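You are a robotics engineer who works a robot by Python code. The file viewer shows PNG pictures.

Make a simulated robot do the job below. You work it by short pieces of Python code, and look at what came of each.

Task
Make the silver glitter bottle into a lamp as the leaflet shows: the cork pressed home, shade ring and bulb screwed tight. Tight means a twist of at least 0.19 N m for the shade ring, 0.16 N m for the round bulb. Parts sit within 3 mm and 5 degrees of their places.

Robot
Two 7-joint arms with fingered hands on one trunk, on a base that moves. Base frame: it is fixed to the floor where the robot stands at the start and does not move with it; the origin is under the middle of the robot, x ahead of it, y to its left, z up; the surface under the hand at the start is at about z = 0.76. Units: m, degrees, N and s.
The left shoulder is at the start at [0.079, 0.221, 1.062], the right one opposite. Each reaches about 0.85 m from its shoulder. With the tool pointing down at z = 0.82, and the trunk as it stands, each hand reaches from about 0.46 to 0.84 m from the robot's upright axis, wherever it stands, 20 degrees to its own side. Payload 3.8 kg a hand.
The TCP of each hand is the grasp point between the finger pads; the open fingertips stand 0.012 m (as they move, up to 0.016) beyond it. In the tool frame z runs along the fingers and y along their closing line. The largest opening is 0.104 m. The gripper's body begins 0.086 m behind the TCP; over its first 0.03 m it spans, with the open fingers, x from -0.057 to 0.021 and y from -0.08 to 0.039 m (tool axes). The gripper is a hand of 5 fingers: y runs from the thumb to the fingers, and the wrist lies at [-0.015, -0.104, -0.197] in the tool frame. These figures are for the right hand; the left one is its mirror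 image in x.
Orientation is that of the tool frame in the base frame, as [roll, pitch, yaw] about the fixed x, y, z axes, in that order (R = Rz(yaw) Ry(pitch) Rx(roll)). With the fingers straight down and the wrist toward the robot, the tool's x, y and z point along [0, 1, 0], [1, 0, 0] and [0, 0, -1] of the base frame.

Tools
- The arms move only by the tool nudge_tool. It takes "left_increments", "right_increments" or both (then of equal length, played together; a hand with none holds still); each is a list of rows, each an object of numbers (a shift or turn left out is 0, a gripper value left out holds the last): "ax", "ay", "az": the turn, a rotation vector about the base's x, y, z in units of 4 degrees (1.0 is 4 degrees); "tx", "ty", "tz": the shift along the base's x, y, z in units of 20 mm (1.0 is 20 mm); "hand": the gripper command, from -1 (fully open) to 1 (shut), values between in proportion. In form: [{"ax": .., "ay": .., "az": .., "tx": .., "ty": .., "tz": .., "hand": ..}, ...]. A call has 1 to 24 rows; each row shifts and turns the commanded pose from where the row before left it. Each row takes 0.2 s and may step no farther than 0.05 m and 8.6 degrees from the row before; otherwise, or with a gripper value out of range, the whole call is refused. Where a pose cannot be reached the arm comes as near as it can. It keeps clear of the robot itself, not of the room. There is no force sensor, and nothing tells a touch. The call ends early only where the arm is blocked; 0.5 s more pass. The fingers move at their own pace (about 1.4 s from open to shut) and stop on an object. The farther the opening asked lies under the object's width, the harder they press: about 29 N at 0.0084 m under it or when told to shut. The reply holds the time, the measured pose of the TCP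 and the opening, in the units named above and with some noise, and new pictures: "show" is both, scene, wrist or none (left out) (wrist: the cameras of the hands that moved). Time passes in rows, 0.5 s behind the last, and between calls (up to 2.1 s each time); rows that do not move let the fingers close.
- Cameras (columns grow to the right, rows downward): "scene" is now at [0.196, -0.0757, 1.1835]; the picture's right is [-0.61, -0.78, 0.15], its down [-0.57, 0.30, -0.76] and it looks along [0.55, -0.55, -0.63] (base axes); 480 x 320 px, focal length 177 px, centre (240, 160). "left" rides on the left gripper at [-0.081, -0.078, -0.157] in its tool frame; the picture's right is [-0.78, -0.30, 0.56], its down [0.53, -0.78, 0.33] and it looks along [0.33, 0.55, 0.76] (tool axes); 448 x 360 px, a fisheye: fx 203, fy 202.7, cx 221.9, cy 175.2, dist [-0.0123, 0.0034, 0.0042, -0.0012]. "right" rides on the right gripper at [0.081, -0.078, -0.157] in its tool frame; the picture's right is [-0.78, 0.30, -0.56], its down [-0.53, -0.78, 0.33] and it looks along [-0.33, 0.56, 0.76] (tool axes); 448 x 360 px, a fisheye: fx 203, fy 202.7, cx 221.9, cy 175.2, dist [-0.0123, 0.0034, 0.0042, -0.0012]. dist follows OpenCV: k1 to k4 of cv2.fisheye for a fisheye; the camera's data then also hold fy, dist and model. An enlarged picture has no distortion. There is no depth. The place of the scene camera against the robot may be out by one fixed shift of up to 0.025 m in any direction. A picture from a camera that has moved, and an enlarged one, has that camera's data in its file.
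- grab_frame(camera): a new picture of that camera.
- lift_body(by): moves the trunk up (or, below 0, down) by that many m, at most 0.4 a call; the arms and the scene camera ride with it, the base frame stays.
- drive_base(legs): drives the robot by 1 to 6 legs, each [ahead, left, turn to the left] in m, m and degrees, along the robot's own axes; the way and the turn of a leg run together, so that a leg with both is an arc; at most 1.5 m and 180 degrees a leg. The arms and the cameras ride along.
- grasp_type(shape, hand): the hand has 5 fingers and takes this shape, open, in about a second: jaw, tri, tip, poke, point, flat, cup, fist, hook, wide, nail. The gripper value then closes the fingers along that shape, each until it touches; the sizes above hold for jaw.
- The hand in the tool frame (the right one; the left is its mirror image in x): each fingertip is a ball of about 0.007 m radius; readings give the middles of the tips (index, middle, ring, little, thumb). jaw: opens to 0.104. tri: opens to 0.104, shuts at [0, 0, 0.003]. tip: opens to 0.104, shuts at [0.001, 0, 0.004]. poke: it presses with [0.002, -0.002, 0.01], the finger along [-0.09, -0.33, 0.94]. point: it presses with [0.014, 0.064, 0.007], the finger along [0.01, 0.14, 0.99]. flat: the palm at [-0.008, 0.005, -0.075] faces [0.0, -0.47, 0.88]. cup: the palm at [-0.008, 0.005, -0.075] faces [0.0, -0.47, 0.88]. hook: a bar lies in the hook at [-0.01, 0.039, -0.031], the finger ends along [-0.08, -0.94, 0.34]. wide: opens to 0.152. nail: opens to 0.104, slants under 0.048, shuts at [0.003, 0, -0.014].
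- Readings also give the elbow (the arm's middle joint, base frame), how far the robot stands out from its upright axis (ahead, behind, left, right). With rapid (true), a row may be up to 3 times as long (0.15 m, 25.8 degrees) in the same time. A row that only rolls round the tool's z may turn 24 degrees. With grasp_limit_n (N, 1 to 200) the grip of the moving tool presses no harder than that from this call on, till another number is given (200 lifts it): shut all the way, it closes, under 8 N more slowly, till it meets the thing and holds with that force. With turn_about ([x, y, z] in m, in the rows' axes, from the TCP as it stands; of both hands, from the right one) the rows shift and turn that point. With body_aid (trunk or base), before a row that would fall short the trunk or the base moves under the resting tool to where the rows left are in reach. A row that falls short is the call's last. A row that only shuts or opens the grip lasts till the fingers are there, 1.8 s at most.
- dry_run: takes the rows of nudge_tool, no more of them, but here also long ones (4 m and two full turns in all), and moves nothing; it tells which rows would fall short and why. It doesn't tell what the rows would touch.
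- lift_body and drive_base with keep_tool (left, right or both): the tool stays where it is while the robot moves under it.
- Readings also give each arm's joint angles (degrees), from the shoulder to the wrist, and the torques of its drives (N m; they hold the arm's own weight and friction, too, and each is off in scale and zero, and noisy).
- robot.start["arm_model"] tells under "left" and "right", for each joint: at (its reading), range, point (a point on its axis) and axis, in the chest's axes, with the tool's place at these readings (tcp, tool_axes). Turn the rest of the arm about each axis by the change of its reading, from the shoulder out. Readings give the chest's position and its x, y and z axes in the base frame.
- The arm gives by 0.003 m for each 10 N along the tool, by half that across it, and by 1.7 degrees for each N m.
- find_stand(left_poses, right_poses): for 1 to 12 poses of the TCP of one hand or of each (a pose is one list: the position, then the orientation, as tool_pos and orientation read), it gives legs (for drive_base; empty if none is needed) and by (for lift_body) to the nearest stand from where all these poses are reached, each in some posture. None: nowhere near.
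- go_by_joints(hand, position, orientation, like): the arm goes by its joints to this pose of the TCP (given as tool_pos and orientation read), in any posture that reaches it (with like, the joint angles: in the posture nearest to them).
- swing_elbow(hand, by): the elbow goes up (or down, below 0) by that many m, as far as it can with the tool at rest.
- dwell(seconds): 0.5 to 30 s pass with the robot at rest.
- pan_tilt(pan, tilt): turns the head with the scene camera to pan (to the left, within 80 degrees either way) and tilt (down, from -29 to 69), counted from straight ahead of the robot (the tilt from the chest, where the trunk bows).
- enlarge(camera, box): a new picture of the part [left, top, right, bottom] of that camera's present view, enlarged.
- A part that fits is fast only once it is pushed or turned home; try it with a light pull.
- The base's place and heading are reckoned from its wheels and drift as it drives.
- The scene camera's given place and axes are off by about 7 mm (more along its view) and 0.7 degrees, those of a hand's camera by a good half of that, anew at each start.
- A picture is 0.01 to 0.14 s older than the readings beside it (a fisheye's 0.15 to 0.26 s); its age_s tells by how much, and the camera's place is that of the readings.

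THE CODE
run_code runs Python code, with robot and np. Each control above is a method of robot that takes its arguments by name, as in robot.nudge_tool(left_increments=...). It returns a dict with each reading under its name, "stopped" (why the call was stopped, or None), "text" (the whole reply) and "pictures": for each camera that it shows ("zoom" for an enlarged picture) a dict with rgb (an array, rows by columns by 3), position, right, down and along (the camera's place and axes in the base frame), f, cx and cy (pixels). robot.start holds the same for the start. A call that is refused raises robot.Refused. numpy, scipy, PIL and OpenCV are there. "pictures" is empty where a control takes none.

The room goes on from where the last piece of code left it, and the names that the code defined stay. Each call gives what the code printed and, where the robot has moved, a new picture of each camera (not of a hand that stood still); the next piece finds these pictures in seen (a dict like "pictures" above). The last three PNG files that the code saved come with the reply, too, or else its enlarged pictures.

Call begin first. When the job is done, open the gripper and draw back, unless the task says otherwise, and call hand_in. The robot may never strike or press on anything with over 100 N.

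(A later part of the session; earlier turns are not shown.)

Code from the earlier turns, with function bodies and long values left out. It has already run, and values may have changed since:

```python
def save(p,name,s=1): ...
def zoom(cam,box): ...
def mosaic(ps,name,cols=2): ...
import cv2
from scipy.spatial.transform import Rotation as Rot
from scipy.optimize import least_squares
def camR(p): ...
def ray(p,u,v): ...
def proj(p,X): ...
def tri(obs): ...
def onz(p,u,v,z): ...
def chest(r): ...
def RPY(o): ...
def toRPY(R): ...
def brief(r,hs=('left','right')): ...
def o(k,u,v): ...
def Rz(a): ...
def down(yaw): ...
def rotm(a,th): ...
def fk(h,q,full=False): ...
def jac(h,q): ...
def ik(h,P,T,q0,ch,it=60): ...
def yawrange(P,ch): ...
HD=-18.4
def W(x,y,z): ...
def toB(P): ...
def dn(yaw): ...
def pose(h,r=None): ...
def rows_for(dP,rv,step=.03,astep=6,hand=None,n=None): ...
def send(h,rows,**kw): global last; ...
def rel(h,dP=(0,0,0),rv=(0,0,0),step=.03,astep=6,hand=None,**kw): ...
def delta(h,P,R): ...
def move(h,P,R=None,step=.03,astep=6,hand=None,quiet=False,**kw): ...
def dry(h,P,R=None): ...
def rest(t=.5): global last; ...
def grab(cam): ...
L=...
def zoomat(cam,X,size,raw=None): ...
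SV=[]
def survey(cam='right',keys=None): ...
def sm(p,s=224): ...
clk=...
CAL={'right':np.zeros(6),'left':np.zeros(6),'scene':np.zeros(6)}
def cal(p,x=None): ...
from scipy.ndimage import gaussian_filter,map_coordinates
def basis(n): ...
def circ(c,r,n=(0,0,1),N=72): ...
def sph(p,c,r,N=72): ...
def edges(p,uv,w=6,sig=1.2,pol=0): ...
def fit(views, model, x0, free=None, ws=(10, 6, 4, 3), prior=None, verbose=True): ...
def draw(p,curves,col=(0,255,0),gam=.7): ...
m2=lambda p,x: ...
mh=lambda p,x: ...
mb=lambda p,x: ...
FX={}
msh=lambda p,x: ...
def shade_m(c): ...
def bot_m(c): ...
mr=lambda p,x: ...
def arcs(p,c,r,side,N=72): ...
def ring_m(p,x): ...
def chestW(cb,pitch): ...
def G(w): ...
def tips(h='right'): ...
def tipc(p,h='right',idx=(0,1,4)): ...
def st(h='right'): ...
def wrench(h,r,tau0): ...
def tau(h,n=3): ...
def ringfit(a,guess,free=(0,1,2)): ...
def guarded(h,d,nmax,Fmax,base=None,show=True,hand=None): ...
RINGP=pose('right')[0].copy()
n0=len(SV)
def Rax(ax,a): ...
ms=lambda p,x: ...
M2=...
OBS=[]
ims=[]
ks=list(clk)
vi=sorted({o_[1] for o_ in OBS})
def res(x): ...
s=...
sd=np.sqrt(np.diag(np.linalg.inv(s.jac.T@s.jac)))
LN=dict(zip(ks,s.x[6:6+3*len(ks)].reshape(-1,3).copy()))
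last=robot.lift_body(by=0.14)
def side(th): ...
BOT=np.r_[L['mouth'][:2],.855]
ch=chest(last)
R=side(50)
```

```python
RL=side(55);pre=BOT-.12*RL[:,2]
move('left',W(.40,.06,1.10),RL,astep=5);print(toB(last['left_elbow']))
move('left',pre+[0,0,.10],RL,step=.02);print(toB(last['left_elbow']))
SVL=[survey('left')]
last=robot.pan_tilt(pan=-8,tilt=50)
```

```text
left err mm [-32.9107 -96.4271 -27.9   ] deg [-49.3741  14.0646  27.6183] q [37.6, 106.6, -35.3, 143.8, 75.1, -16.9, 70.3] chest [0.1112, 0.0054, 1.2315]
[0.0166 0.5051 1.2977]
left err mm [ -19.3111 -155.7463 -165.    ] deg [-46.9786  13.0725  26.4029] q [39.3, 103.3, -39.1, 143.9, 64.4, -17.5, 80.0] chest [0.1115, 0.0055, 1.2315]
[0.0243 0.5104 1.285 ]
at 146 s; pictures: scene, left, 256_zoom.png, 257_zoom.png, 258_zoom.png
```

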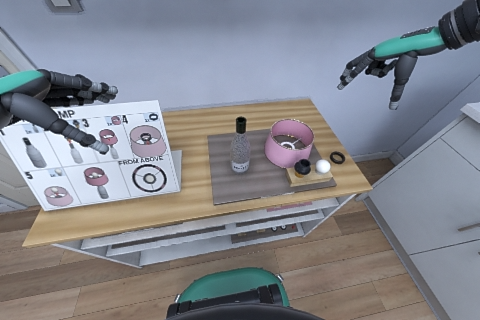

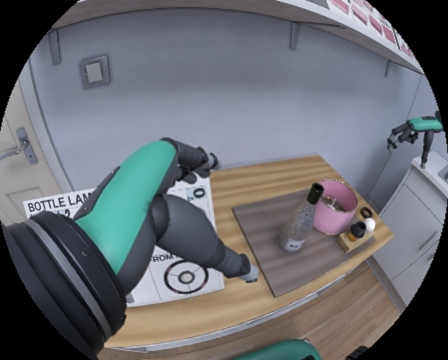

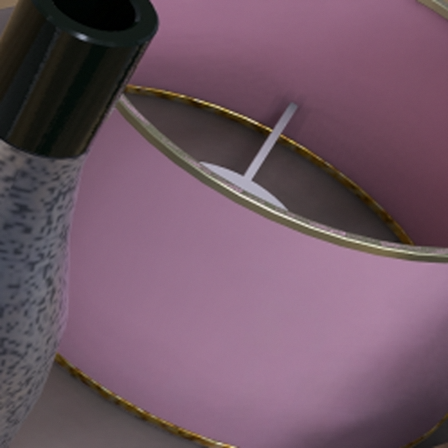

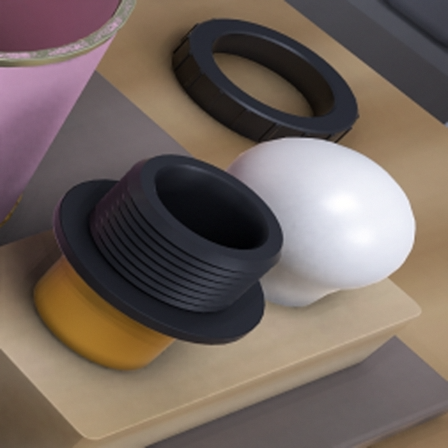

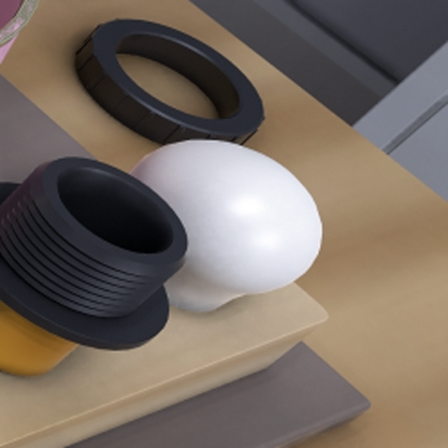

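```python
P,T=pose('left');print(toB(P),(Rz(-HD)@T).round(2),last['text'][-400:])
def dry2(h,wps,n=6):
    p,t=pose(h);rows=[]
    for P,R in wps:
        rows+=rows_for(P-p,Rot.from_matrix(R@t.T).as_rotvec(degrees=True),n=n);p,t=P,R
    print(robot.dry_run(**{h+'_increments':rows})['text'][:330])
wps=[(W(.385,.03,1.03),T),(pre+[0,0,.10],RL),(pre,RL),(BOT,RL)]
dry2('left',wps)
```

```text
[0.4049 0.1557 1.1203] [[ 0.15  0.97  0.18]
 [ 0.73  0.01 -0.68]
 [-0.66  0.23 -0.71]] 0.5]
right_joint torques: [9.58, 8.55, 7.63, -1.55, 0.23, 0.62, -0.11]
right_elbow: [0.0061, -0.5039, 1.2392]
trunk travel left (down, up): [-0.303, 0.153]
robot x, y, heading: [0.1201, 0.0032, -18.4]
stands out: [0.521, 0.38, 0.583, 0.573]
chest position: [0.1112, 0.0055, 1.2315]
chest axes: [[0.9456, -0.3192, -0.0634], [0.3198, 0.9475, 0.0], [0.0601, -0.0203, 0.998]]
head pan, tilt: [-8.1, 49.9]
left hand would fall short: row 1, 2, 3, 4, 5, 6, 7, 8 (row 1: joint 4 at its end (1 is at the shoulder); short by 0.018 m and 0.0 degrees; another posture of the arm reaches the last pose; with body_aid the robot looks for a place from which the rows are in reach)
left fingertips at the last pose, as now bent (base frame): [[0.
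at 146 s; pictures: scene
```

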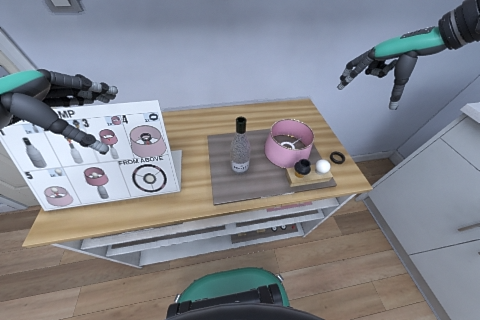

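```python
wps=[(W(.465,.10,1.12),T),(W(.46,.04,1.06),T),(pre+[0,0,.11],RL),(pre,RL),(BOT,RL)]
dry2('left',wps,4)
```

```text
left hand would fall short: row 17 (row 17: the arm would meet the robot's body; short by 0.017 m and 0.0 degrees; another posture of the arm reaches the last pose; with body_aid the robot looks for a place from which the rows are in reach)
left fingertips at the last pose, as now bent (base frame): [[0.625, -0.233, 0.861], [0.6
at 146 s; pictures: scene
```

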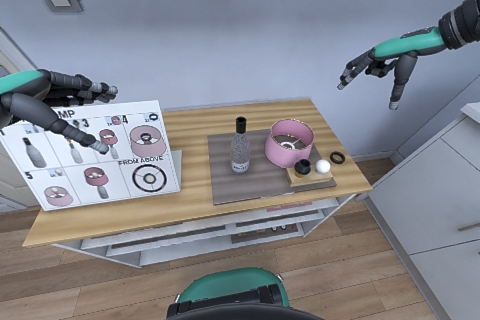

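```python
for th in(60,65,70):
    RL=side(th);pre=BOT-.06*RL[:,2]
    wps=[(W(.465,.10,1.12),T),(W(.46,.04,1.07),T),(BOT-.10*RL[:,2]+[0,0,.14],RL),(pre+[0,0,.05],RL),(pre,RL),(BOT+.006*RL[:,2],RL)]
    dry2('left',wps,4)
```

```text
left hand would fall short: row 22 (row 22: the arm would meet the robot's body; short by 0.008 m and 0.0 degrees; another posture of the arm reaches the last pose; with body_aid the robot looks for a place from which the rows are in reach)
left fingertips at the last pose, as now bent (base frame): [[0.627, -0.244, 0.861], [0.6
every row is in reach
left fingertips at the last pose, as now bent (base frame): [[0.627, -0.249, 0.861], [0.628, -0.25, 0.844], [0.629, -0.246, 0.827], [0.624, -0.227, 0.812], [0.511, -0.261, 0.855]]
every row is in reach
left fingertips at the last pose, as now bent (base frame): [[0.627, -0.254, 0.861], [0.628, -0.255, 0.844], [0.629, -0.251, 0.827], [0.626, -0.232, 0.812], [0.51, -0.256, 0.855]]
at 146 s; pictures: scene
```

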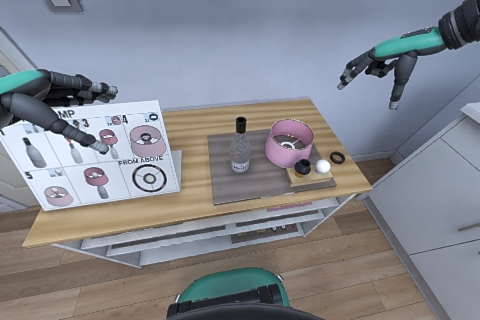

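```python
def go(h,P,R=None,tol=.008,**kw):
    move(h,P,R,**kw);d,rv=delta(h,P,R)
    assert np.linalg.norm(d)<tol and np.linalg.norm(rv)<2 and not last['stopped'],'short: '+last['text'][:50]
RL=side(68);pre=BOT-.06*RL[:,2]
for P,R in [(W(.465,.10,1.12),T),(W(.46,.04,1.07),T),(BOT-.10*RL[:,2]+[0,0,.14],RL)]: go('left',P,R,step=.02,astep=5)
SVL.append(survey('left',['mouth']))
go('left',pre+[0,0,.05],RL,step=.015);print(toB(last['left_elbow']))
```

```text
left err mm [-0.6078 -0.1892  0.8   ] deg [-0.0743 -0.1298 -0.0672] q [42.8, 70.9, -37.1, 133.9, 56.1, -42.3, 75.2] chest [0.1116, 0.0051, 1.2315]
left err mm [ 1.0089 -1.2435  1.2   ] deg [-0.0743 -0.1298 -0.0672] q [38.9, 56.9, -43.5, 133.7, 35.9, -48.3, 82.0] chest [0.1112, 0.0055, 1.2315]
left err mm [-0.0075 -0.0424 -0.3   ] deg [0.1116 0.3841 0.    ] q [-4.3, 21.8, -26.9, 117.7, -0.5, -9.9, 105.6] chest [0.1108, 0.0049, 1.2318]
left err mm [ 0.7041 -0.1635 -2.2   ] deg [ 0.233 -0.189  0.1  ] q [-2.2, 11.6, -29.4, 97.6, -3.3, 3.3, 100.8] chest [0.111, 0.005, 1.2318]
[0.0261 0.2666 0.9413]
at 154 s; pictures: scene, left, 274_zoom.png
```

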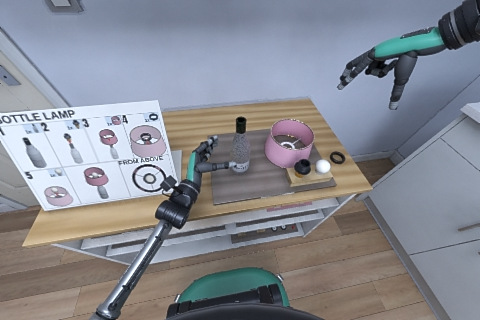

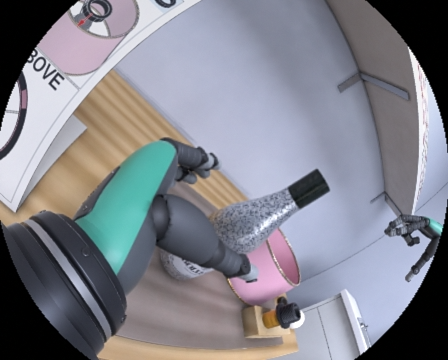

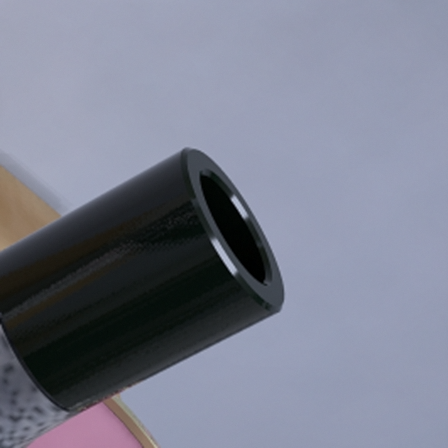

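```python
BOT[2]=.85;pre=BOT-.06*RL[:,2]
go('left',pre,RL,step=.015)
go('left',BOT+.006*RL[:,2],RL,step=.012)
go('left',BOT+.006*RL[:,2],RL,step=.012)
rest()
a=zoomat('scene',BOT+[0,0,.03],.28);b=zoomat('left',BOT,.2);c_=zoomat('right',BOT,.25)
M0=dict(left=zoomat('left',L['mouth'],.06),scene=zoomat('scene',L['mouth'],.08),right=zoomat('right',L['mouth'],.06))
mosaic([a,b,c_],'a.png',3);st('left');print(last['left_fingertips'])
```

```text
left err mm [-0.8959  0.7365  0.2   ] deg [-0.1824  0.082   0.2   ] q [-0.9, 7.8, -27.9, 84.7, -10.3, 13.4, 104.6] chest [0.1109, 0.0048, 1.232]
left err mm [0.1483 2.5668 1.2   ] deg [-0.0176  0.1992 -0.3   ] q [4.5, -3.4, -27.6, 74.0, -11.6, 13.9, 98.6] chest [0.111, 0.0047, 1.232]
left err mm [ 0.6483 -1.5332 -0.3   ] deg [ 0.0674  0.1883 -0.2   ] q [4.2, -2.8, -27.7, 75.0, -11.4, 13.4, 98.9] chest [0.111, 0.0051, 1.232]
[0.5682, -0.2521, 0.8498] [91.3, 89.8, 5.2] w 0.1035 tau [8.56, -5.48, 0.17, 7.08, -0.1, 1.0, -0.1]
[[-0.0061, 0.0579, 0.0033], [0.0104, 0.0592, 0.0041], [0.0283, 0.0596, -0.0005], [0.043, 0.0579, -0.0182], [0.0003, -0.0593, 0.0025]]
at 157 s; pictures: scene, left, a.png
```

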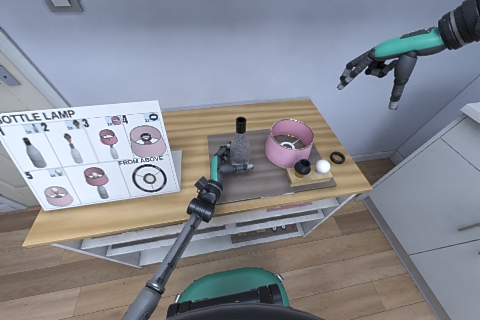

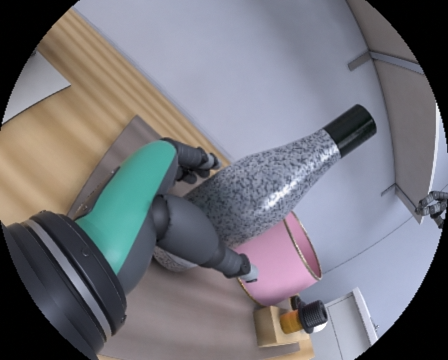

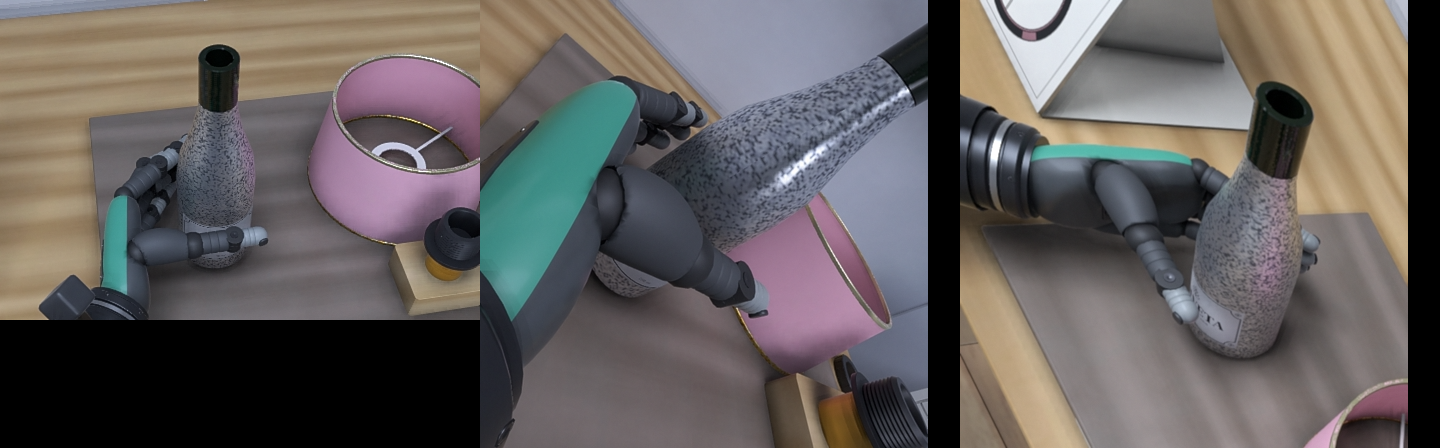

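```python
tl0=tau('left',3)
send('left',[{'hand':G(.08)}]);
send('left',[{'hand':1}],grasp_limit_n=6);rest(1.5);st('left');print(last['left_fingertips'],wrench('left',last,tl0))
def mouthpics(): return dict(left=zoomat('left',L['mouth'],.06),scene=zoomat('scene',L['mouth'],.08),right=zoomat('right',L['mouth'],.06))
M1=mouthpics()
send('left',[{'hand':1}],grasp_limit_n=16);rest(1.5);st('left');print(last['left_fingertips'],wrench('left',last,tl0))
M2_=mouthpics()
mosaic([draw(cal(M[k]),m2(0,np.r_[L['mouth'],.0099,.0148])) for M in(M0,M1,M2_) for k in M],'a.png',3)
```

```text
[0.5694, -0.251, 0.85] [78.0, 89.9, -8.2] w 0.0623 tau [8.13, -5.52, -0.05, 6.72, -0.18, 1.0, -0.02]
[[-0.0065, 0.0371, 0.0034], [0.0117, 0.0366, 0.0042], [0.0264, 0.038, 0.0002], [0.0434, 0.0418, -0.0113], [0.0006, -0.0397, 0.0027]] (array([-0.4399, -0.6929, -1.1769]), array([-0.2123, -0.0277, -0.3092]))
[0.5692, -0.2513, 0.85] [80.3, 89.7, -5.8] w 0.0598 tau [8.51, -5.48, 0.77, 6.9, 0.04, 0.95, 0.08]
[[-0.0065, 0.0371, 0.0034], [0.0117, 0.0366, 0.0042], [0.0287, 0.0385, 0.0001], [0.0431, 0.0372, -0.0125], [0.0, -0.0391, 0.003]] (array([ 0.8669, -0.43  , -1.0053]), array([-0.2592,  0.0392, -0.1502]))
at 166 s; pictures: scene, left, a.png
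```

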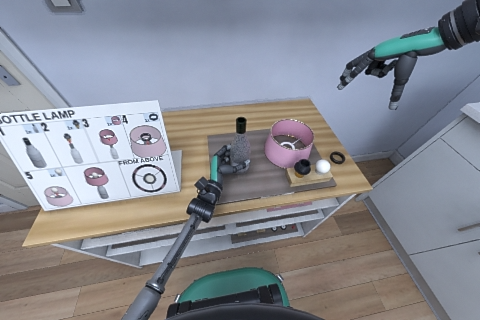

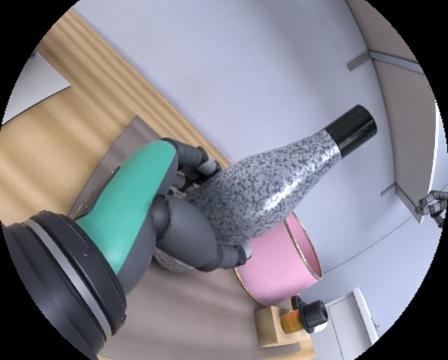

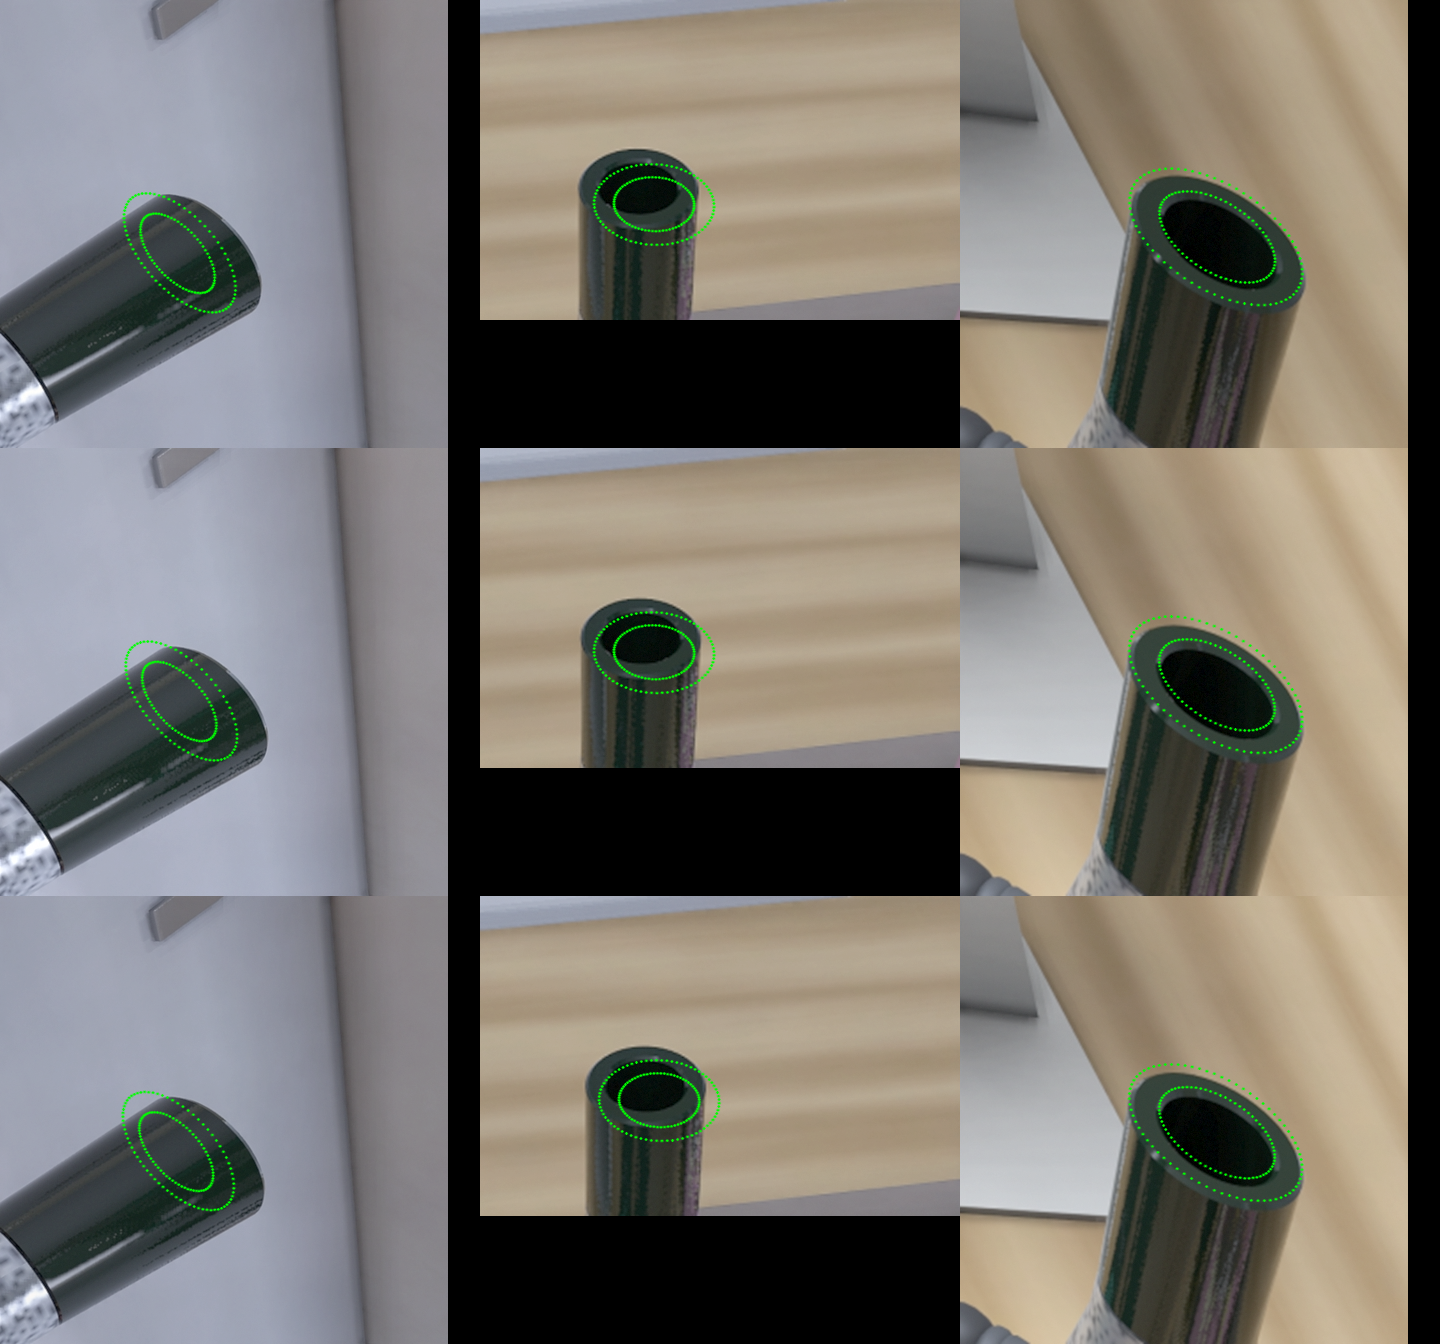

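```python
last=robot.pan_tilt(pan=-18,tilt=42)
go('right',L['sock']+[0,0,.10],dn(40),hand=G(.06),grasp_limit_n=200)
go('right',L['sock']+[0,0,.035],dn(40),step=.015);rest()
def sock_m(p,x):
    c=x[:3].copy();return [(circ(c,x[3]),0),(arcs(p,c-[0,0,x[5]],x[4],'near'),0)]
a=zoomat('right',L['sock']-[0,0,.012],.09);p=cal(a)
vs=[cal(SV[i]['sock']) for i in(0,1,2,3,4,6,10,11,13)]
FX['sock']=fit(vs,sock_m,np.r_[L['sock'],.0143,.027,.0256],ws=(8,6,4))
x=fit([p],sock_m,FX['sock'],free=[0,1],ws=(12,8,5,3))
b=zoomat('left',L['sock']-[0,0,.02],.12)
mosaic([draw(p,sock_m(p,x)+tipc(p)),b],'a.png');st();st('left')
```

```text
right err mm [ 1.3723 -0.0772  0.6975] deg [ 0.  -0.  -0.2] q [41.2, 88.5, -48.5, 119.4, 91.5, -44.7, -13.2] chest [0.1111, 0.0049, 1.232]
right err mm [-1.3277 -0.3772 -0.6025] deg [-0.0929 -0.037  -0.2   ] q [36.3, 83.8, -52.4, 115.1, 85.5, -38.4, -14.3] chest [0.1112, 0.0049, 1.2319]
fit [ 0.4315 -0.4112  0.8671  0.0143  0.0269  0.029 ] med px 1.14 n 738
fit [ 0.4319 -0.4112  0.8671  0.0143  0.0269  0.029 ] med px 0.25 n 98
[0.4332, -0.4109, 0.9023] [-180.0, 0.0, 111.8] w 0.0601 tau [9.65, 9.54, 6.95, 0.41, 0.12, 0.65, -0.1]
[0.5694, -0.2513, 0.8501] [76.3, 89.8, -9.8] w 0.0597 tau [7.59, -5.17, 0.27, 7.28, 0.01, 0.93, -0.02]
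at 170 s; pictures: scene, right, a.png
```

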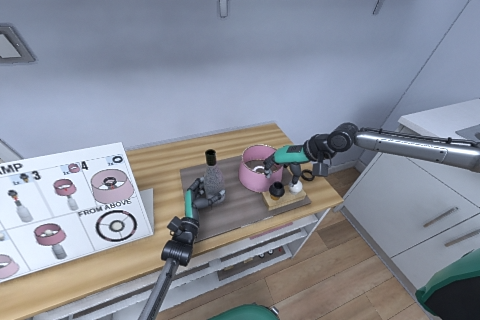

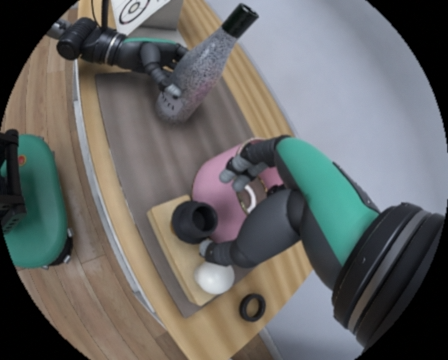

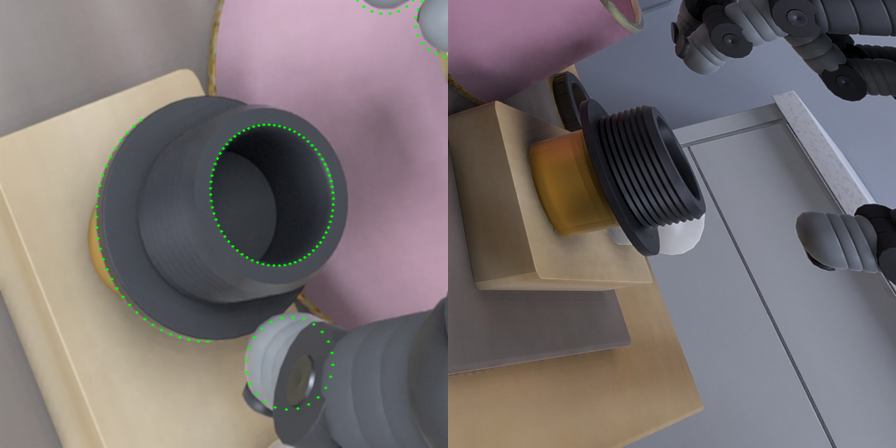

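```python
L['sock']=x[:3].copy()
send('right',[{'hand':G(.05)}])
t=tau('right',2)
d,rv=delta('right',np.r_[L['sock'][:2],.872],dn(40));rel('right',d*[.7,.7,1],step=.008);print(wrench('right',last,t));st()
hit,_=guarded('right',(0,0,-.004),4,2.5,base=t)
rest();a=zoomat('right',L['sock']-[0,0,.012],.11);b=zoomat('left',L['sock']-[0,0,.01],.12)
x=fit([cal(a)],sock_m,np.r_[L['sock'],FX['sock'][3:]],free=[0,1],ws=(12,8,5,3))
mosaic([draw(cal(a),sock_m(cal(a),x)),b],'a.png');st()
```

```text
(array([-1.8997,  0.537 ,  1.6139]), array([-0.1706, -0.1299, -0.1164]))
[0.4336, -0.4114, 0.8723] [-180.0, 0.0, 111.8] w 0.0497 tau [10.12, 9.5, 7.09, 0.84, 0.16, 0.55, -0.07]
0 F [ 0.1  0.4 -0.7] M [-0.01 -0.08  0.  ] [0.4328, -0.4126, 0.8672] [-180.0, 0.0, 111.7] 0.0497
1 F [-0.4  0.6 -0.6] M [-0.17 -0.23 -0.13] [0.4343, -0.4116, 0.8633] [-180.0, -0.1, 111.8] 0.0497
2 F [-0.2  0.5 -1. ] M [-0.09 -0.2  -0.08] [0.4325, -0.4104, 0.86] [-180.0, 0.0, 111.8] 0.0497
3 F [-0.3  0.4 -0.7] M [-0.08 -0.2  -0.04] [0.4335, -0.4115, 0.8566] [-180.0, 0.0, 111.8] 0.0497
fit [ 0.4323 -0.4114  0.8671  0.0143  0.0269  0.029 ] med px 0.32 n 94
[0.4334, -0.4116, 0.8565] [-180.0, 0.0, 111.8] w 0.0497 tau [9.79, 9.48, 6.9, 0.87, 0.14, 0.63, -0.07]
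at 177 s; pictures: scene, right, a.png
```

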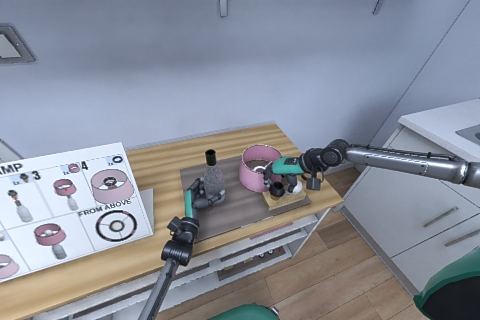

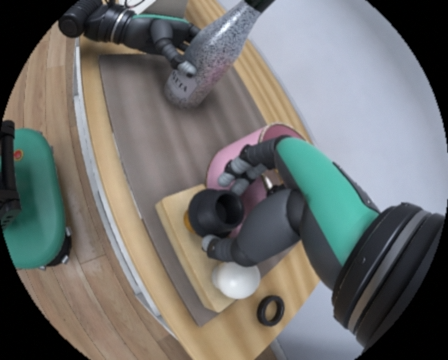

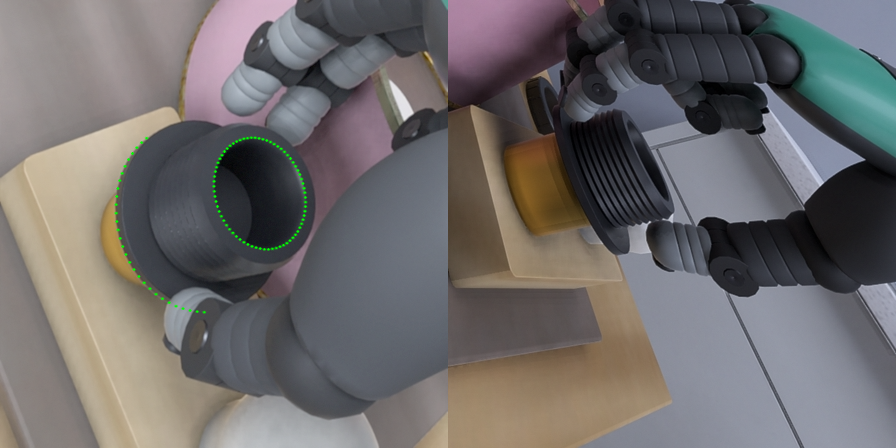

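```python
P,T=pose('right');rel('right',T@[.0006,.001,.002]);
send('right',[{'hand':1}],grasp_limit_n=7);rest(1);st();print(last['right_fingertips'],wrench('right',last,t))
send('right',[{'hand':1}],grasp_limit_n=20);rest(1);st();print(last['right_fingertips'],wrench('right',last,t))
hit,_=guarded('right',(0,0,.004),4,6,base=t)
a=zoomat('right',L['sock'],.11);b=zoomat('left',L['sock']-[0,0,.02],.14);mosaic([a,b],'a.png')
```

```text
[0.4334, -0.4103, 0.8538] [-180.0, 0.0, 111.8] w 0.0318 tau [10.11, 9.64, 6.75, 0.76, 0.17, 0.67, -0.11]
[[0.0091, 0.0223, 0.0043], [-0.0092, 0.0232, 0.0032], [-0.0252, -0.0061, -0.0639], [-0.0365, -0.0064, -0.0704], [-0.0002, -0.0243, 0.0031]] (array([-2.1182,  0.2673,  0.8376]), array([-0.0351, -0.3568, -0.0584]))
[0.4335, -0.4102, 0.8536] [-180.0, 0.0, 111.8] w 0.0292 tau [9.97, 9.38, 6.98, 0.75, 0.07, 0.62, -0.12]
[[0.0088, 0.0213, 0.0039], [-0.0099, 0.0226, 0.0021], [-0.0251, -0.0046, -0.0651], [-0.0365, -0.006, -0.0706], [0.0004, -0.0241, 0.0021]] (array([-1.337 ,  0.5272,  0.7984]), array([-0.2087, -0.174 , -0.1036]))
0 F [ 0.7 -0.1  1.4] M [0.07 0.25 0.17] [0.4325, -0.4114, 0.8585] [-180.0, 0.0, 111.8] 0.0291
1 F [-1.1  1.1  0.9] M [-0.25 -0.27 -0.22] [0.4327, -0.4104, 0.8626] [-180.0, 0.0, 111.8] 0.0291
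2 F [-1.1  0.3  1.8] M [-0.08 -0.07 -0.03] [0.4329, -0.4101, 0.8677] [-180.0, 0.0, 111.8] 0.0291
3 F [-1.4 -0.2  2. ] M [ 0.09 -0.12  0.04] [0.4324, -0.4105, 0.8694] [-180.0, 0.0, 111.8] 0.0291
at 185 s; pictures: scene, right, a.png
```

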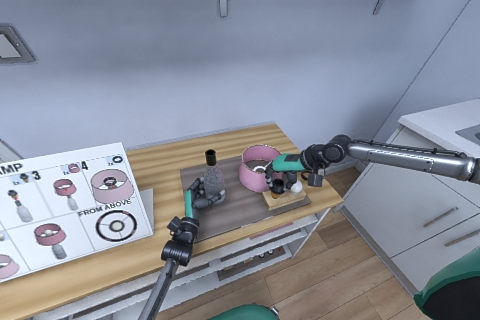

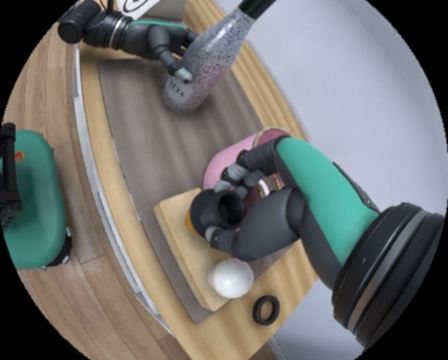

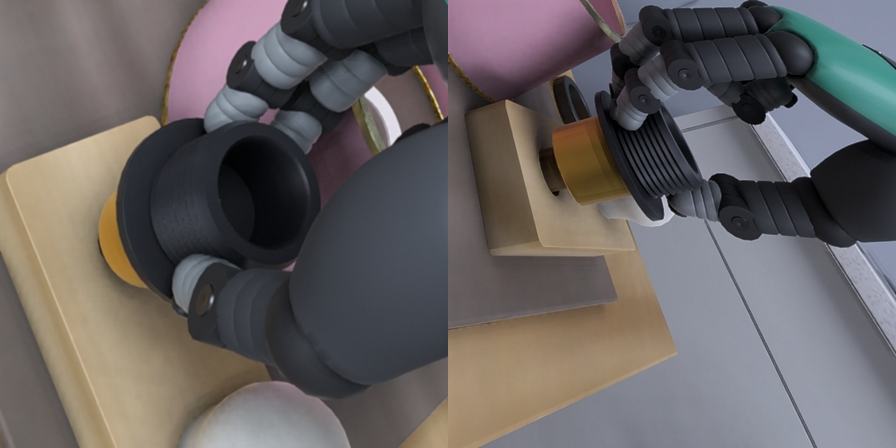

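```python
rel('right',(0,0,.04),step=.008);st()
rel('right',(0,0,.08),step=.02)
go('right',W(.46,-.25,1.12),dn(40),step=.025)
go('right',L['mouth']+[0,0,.105],dn(40),step=.02);rest()
P,T=pose('right')
a=zoomat('right',P-[0,0,.05],.14);b=zoomat('left',P-[0,0,.06],.15);c_=zoomat('scene',P-[0,0,.06],.16);mosaic([a,b,c_],'a.png',3);st();st('left')
```

```text
[0.433, -0.4109, 0.9085] [-180.0, 0.0, 111.7] w 0.0291 tau [9.72, 8.79, 7.34, 0.06, 0.22, 0.67, -0.14]
right err mm [-0.9293 -1.0176  2.    ] deg [ 0.0369 -0.0929 -0.1   ] q [59.3, 70.7, -36.0, 114.9, 89.7, -76.6, -1.5] chest [0.1118, 0.0046, 1.232]
right err mm [ 0.8716  0.7549 -1.6167] deg [0.0024 0.5385 0.0991] q [69.9, 42.4, -48.3, 108.4, 69.7, -82.5, 14.7] chest [0.1115, 0.0044, 1.232]
[0.5678, -0.2486, 1.1099] [179.4, 0.2, 111.5] w 0.0284 tau [15.71, 2.58, 7.19, 0.58, -0.19, 0.74, -0.12]
[0.5694, -0.2513, 0.85] [80.3, 89.7, -5.8] w 0.0594 tau [7.72, -5.59, 1.23, 7.73, 0.05, 0.98, 0.03]
at 191 s; pictures: scene, right, a.png
```

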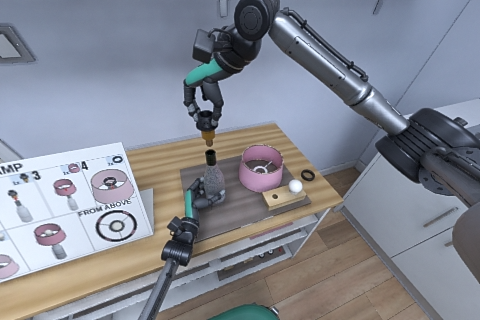

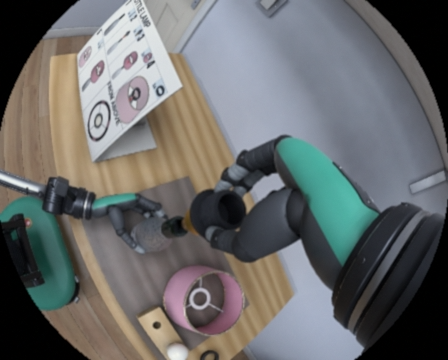

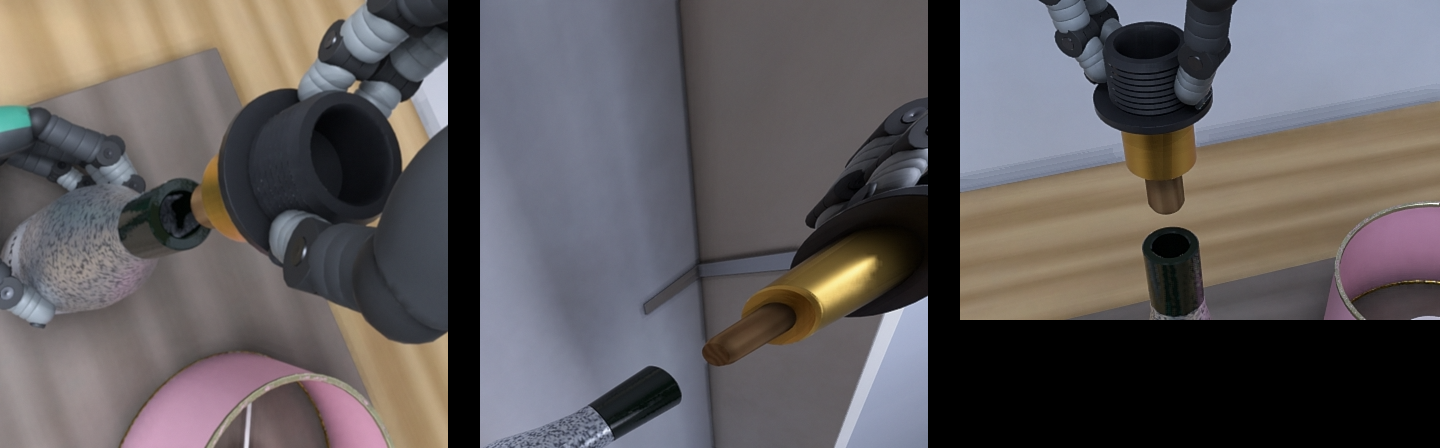

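```python
def rect(p,X,w=.04,z0=-.04,z1=.08,res=.00015,grid=True):
    d=np.array(X)-p['position'];d[2]=0;d/=np.linalg.norm(d);e=np.array([d[1],-d[0],0])
    s=np.arange(-w,w,res);z=np.arange(z1,z0,-res);S,Zz=np.meshgrid(s,z)
    Q=np.array(X)+S[...,None]*e+Zz[...,None]*np.array([0,0,1.]);uv=proj(p,Q.reshape(-1,3)).reshape(*S.shape,2).astype(np.float32)-.5
    im=cv2.remap(p['rgb'],uv[...,0],uv[...,1],cv2.INTER_CUBIC);return im,e,s,z
def show(im,s,z,gam=.7):
    im=(255*(im/255.)**gam).astype(np.uint8).copy()
    for m in range(-100,101,10):
        if s[0]<m/1000<s[-1]:
            j=int(np.abs(s-m/1000).argmin());im[::6,j]=(0,255,0) if m else (255,0,0)
    for m in range(-200,201,10):
        if z[-1]<m/1000<z[0]:
            i=int(np.abs(z-m/1000).argmin());im[i,::6]=(0,255,0) if m else (255,0,0);cv2.putText(im,str(m),(2,i-2),0,.4,(255,255,0),1)
    return im
def sil(im,s,z,zr,r,c0=0,tol=.003):
    rows=(z>zr[0])&(z<zr[1]);pr=gaussian_filter(im[rows].astype(float).mean(0),(1.5,0));g=np.linalg.norm(np.gradient(pr,axis=0),axis=1)
    ed=[]
    for sg in(-1,1):
        m=np.abs(s-(c0+sg*r))<tol;ed.append(s[m][g[m].argmax()])
    return round((ed[0]+ed[1])*500,2),round((ed[1]-ed[0])*1000,2)
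move('right',None,dn(40),quiet=True);rel('right',(0,0,-.012),step=.006);rest()
def sides(X,size=.09,dz=.015,**kw):
    out={}
    for cam in('left','scene'):
        p=cal(zoomat(cam,X+[0,0,dz],size));out[cam]=rect(p,X,**kw)
    return out
def showS(S,name='a.png'): mosaic([show(S[k][0],S[k][2],S[k][3]) for k in S],name,len(S))
S=sides(L['mouth']);showS(S);print({k:S[k][1] for k in S});st()
```

```text
{'left': array([-0.8555, -0.5178,  0.    ]), 'scene': array([-0.441 , -0.8975,  0.    ])}
[0.5682, -0.249, 1.0979] [-179.7, 0.0, 111.5] w 0.0284 tau [16.12, 1.81, 7.23, 0.74, -0.18, 0.73, -0.09]
at 193 s; pictures: scene, right, a.png
```

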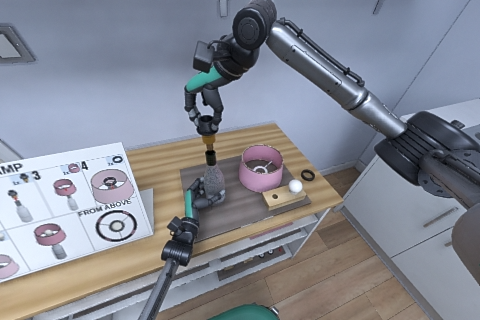

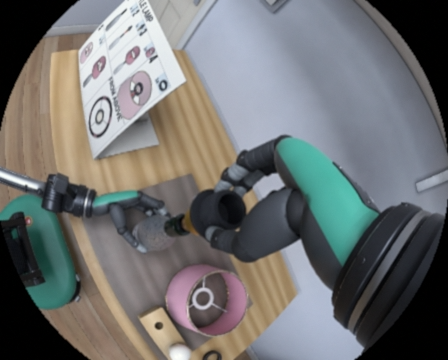

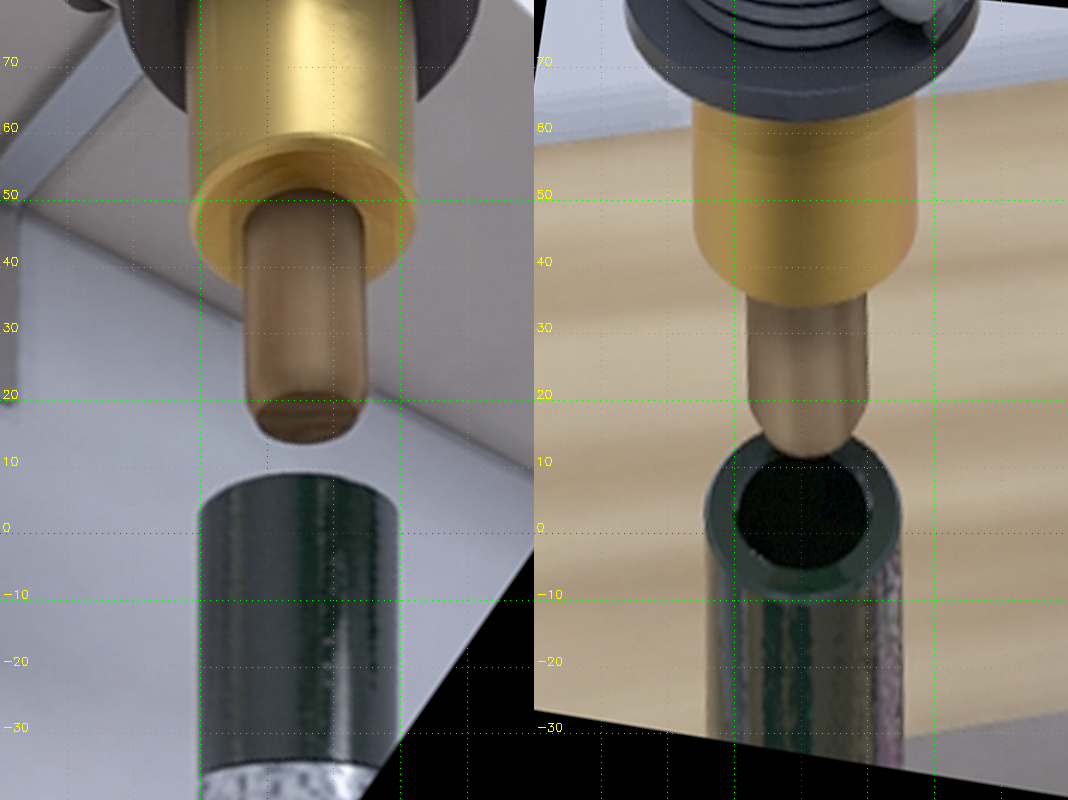

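```python
rel('right',(.001,0,-.009),step=.005);rest()
S=sides(L['mouth']);
for k in S:
    im,e,s_,z=S[k];print(k,'mouth',sil(im,s_,z,(-.02,-.005),.0148,.005 if k=='left' else 0),'cork',sil(im,s_,z,(.018,.024),.0092,.005 if k=='left' else 0))
hit,tc=guarded('right',(0,0,-.003),13,6)
S=sides(L['mouth']);showS(S)
```

```text
left mouth (np.float64(4.62), np.float64(29.85)) cork (np.float64(5.37), np.float64(18.45))
scene mouth (np.float64(0.5), np.float64(29.4)) cork (np.float64(1.17), np.float64(18.15))
0 F [-1.  -0.2 -0.8] M [ 0.09 -0.35 -0.13] [0.5691, -0.2491, 1.0848] [-179.7, 0.0, 111.5] 0.0287
1 F [-0.9 -0.2 -0.2] M [ 0.08 -0.27 -0.11] [0.5665, -0.2482, 1.0821] [-179.7, 0.0, 111.5] 0.0287
2 F [-1.5 -0.6 -0.4] M [ 0.07 -0.41 -0.07] [0.5678, -0.249, 1.0788] [-179.7, 0.0, 111.5] 0.0287
3 F [ 0.5  0.2 -0.1] M [-0.07  0.04 -0.07] [0.5693, -0.2496, 1.0775] [-179.7, 0.0, 111.5] 0.0287
4 F [ 0.3 -0.3 -1. ] M [-0.03  0.12  0.07] [0.5685, -0.2476, 1.0734] [-179.8, 0.0, 111.5] 0.0288
5 F [-1.3 -0.5 -4.2] M [ 0.06 -0.3  -0.1 ] [0.5682, -0.2476, 1.0725] [-179.9, -0.1, 111.6] 0.0289
6 F [ 1.  -0.3 -5.8] M [-0.    0.26  0.12] [0.5685, -0.2484, 1.0707] [-179.9, -0.1, 111.5] 0.0291
7 F [-1.3 -0.5 -5.8] M [ 0.13 -0.46 -0.09] [0.5676, -0.2476, 1.0677] [-179.8, -0.1, 111.5] 0.0291
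8 F [-1.4 -0.4 -6.5] M [ 0.07 -0.45 -0.09] [0.5685, -0.2461, 1.065] [-179.9, -0.1, 111.5] 0.0291
at 201 s; pictures: scene, right, a.png
```

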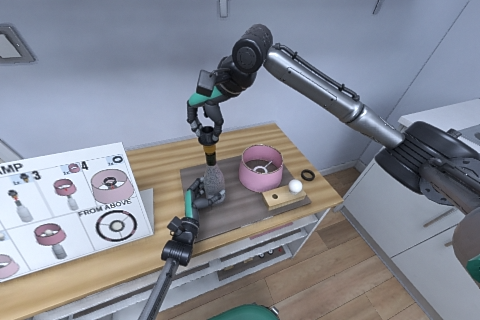

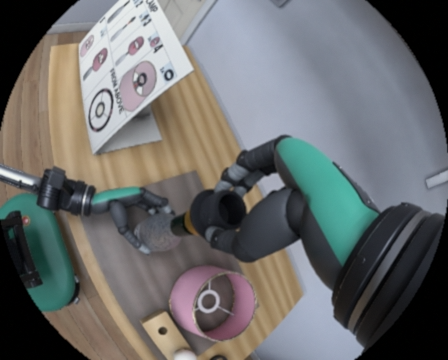

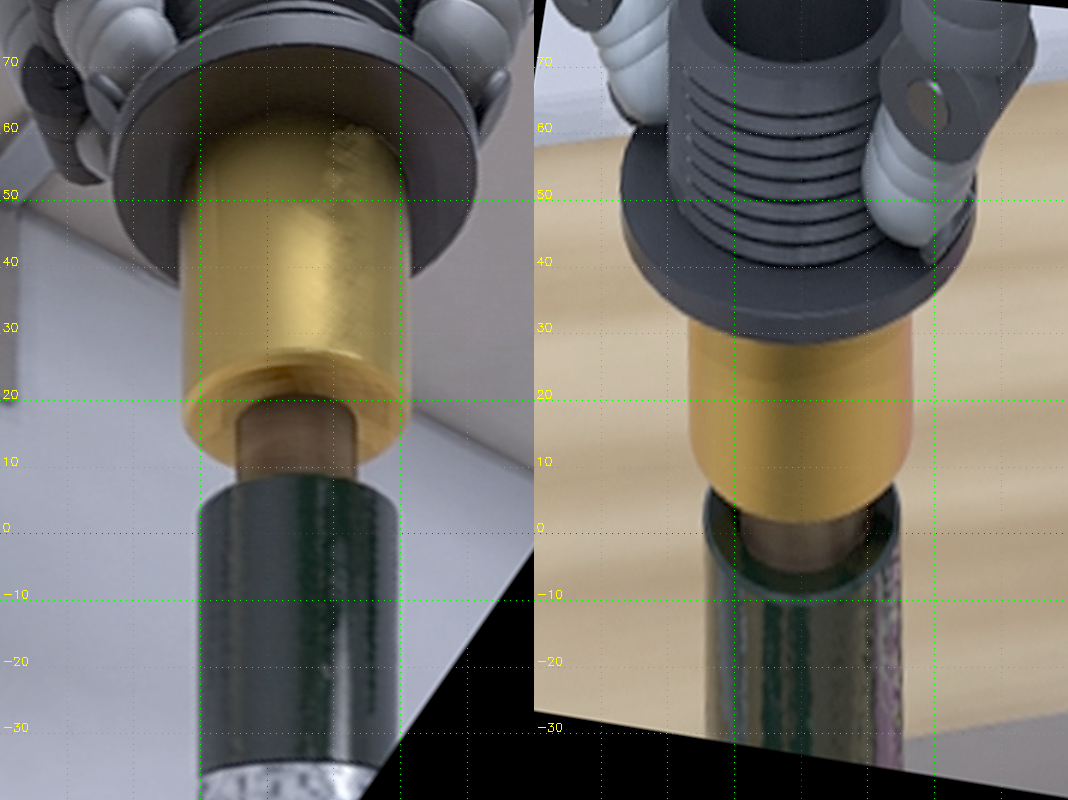

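```python
hit,_=guarded('right',(0,0,-.002),14,22,base=tc)
S=sides(L['mouth']);showS(S);print(last['right_fingertips']);st('left')
```

```text
0 F [-1.6 -0.9 -8.8] M [ 0.15 -0.42 -0.05] [0.5689, -0.2478, 1.0649] [180.0, 0.0, 111.6] 0.0293
1 F [  0.7  -0.2 -11.3] M [ 0.04 -0.08 -0.  ] [0.5682, -0.2484, 1.0635] [180.0, 0.0, 111.5] 0.0294
2 F [ -1.7  -0.9 -13.6] M [ 0.17 -0.47 -0.06] [0.5686, -0.2483, 1.0635] [179.8, 0.0, 111.7] 0.0294
3 F [  0.    0.  -15.7] M [-0.04 -0.07 -0.06] [0.5689, -0.2471, 1.0625] [179.7, 0.0, 111.6] 0.029
4 F [ -1.6  -0.7 -17.8] M [ 0.14 -0.51 -0.12] [0.5691, -0.2467, 1.0626] [179.5, 0.1, 111.7] 0.0292
5 F [ -1.4  -0.5 -15.7] M [ 0.11 -0.49 -0.07] [0.5693, -0.2479, 1.0587] [179.6, 0.0, 111.7] 0.029
6 F [ -1.4  -0.5 -15.5] M [ 0.12 -0.52 -0.1 ] [0.5689, -0.2463, 1.0555] [179.7, 0.0, 111.8] 0.029
7 F [ -1.2  -0.6 -15.9] M [ 0.19 -0.48 -0.04] [0.5681, -0.247, 1.0545] [179.6, 0.0, 111.6] 0.029
8 F [  0.3  -0.8 -17.7] M [ 0.15 -0.39  0.  ] [0.5694, -0.2471, 1.0532] [179.6, 0.0, 111.6] 0.029
9 F [ -0.6  -0.7 -20.3] M [ 0.16 -0.65 -0.12] [0.5697, -0.247, 1.0516] [179.5, 0.1, 111.6] 0.029
10 F [  3.1  -0.5 -22.6] M [0.03 0.13 0.02] [0.5695, -0.2469, 1.0513] [179.5, 0.2, 111.8] 0.0289
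[[0.0088, 0.0212, 0.0042], [-0.0092, 0.0214, 0.0023], [-0.0251, -0.0046, -0.0651], [-0.0365, -0.006, -0.0706], [-0.0002, -0.0235, 0.0031]]
[0.5692, -0.2527, 0.8498] [80.3, 89.7, -5.8] w 0.0597 tau [7.84, -6.44, -0.41, 7.12, -0.05, 1.47, 0.11]
at 207 s; pictures: scene, right, a.png
```

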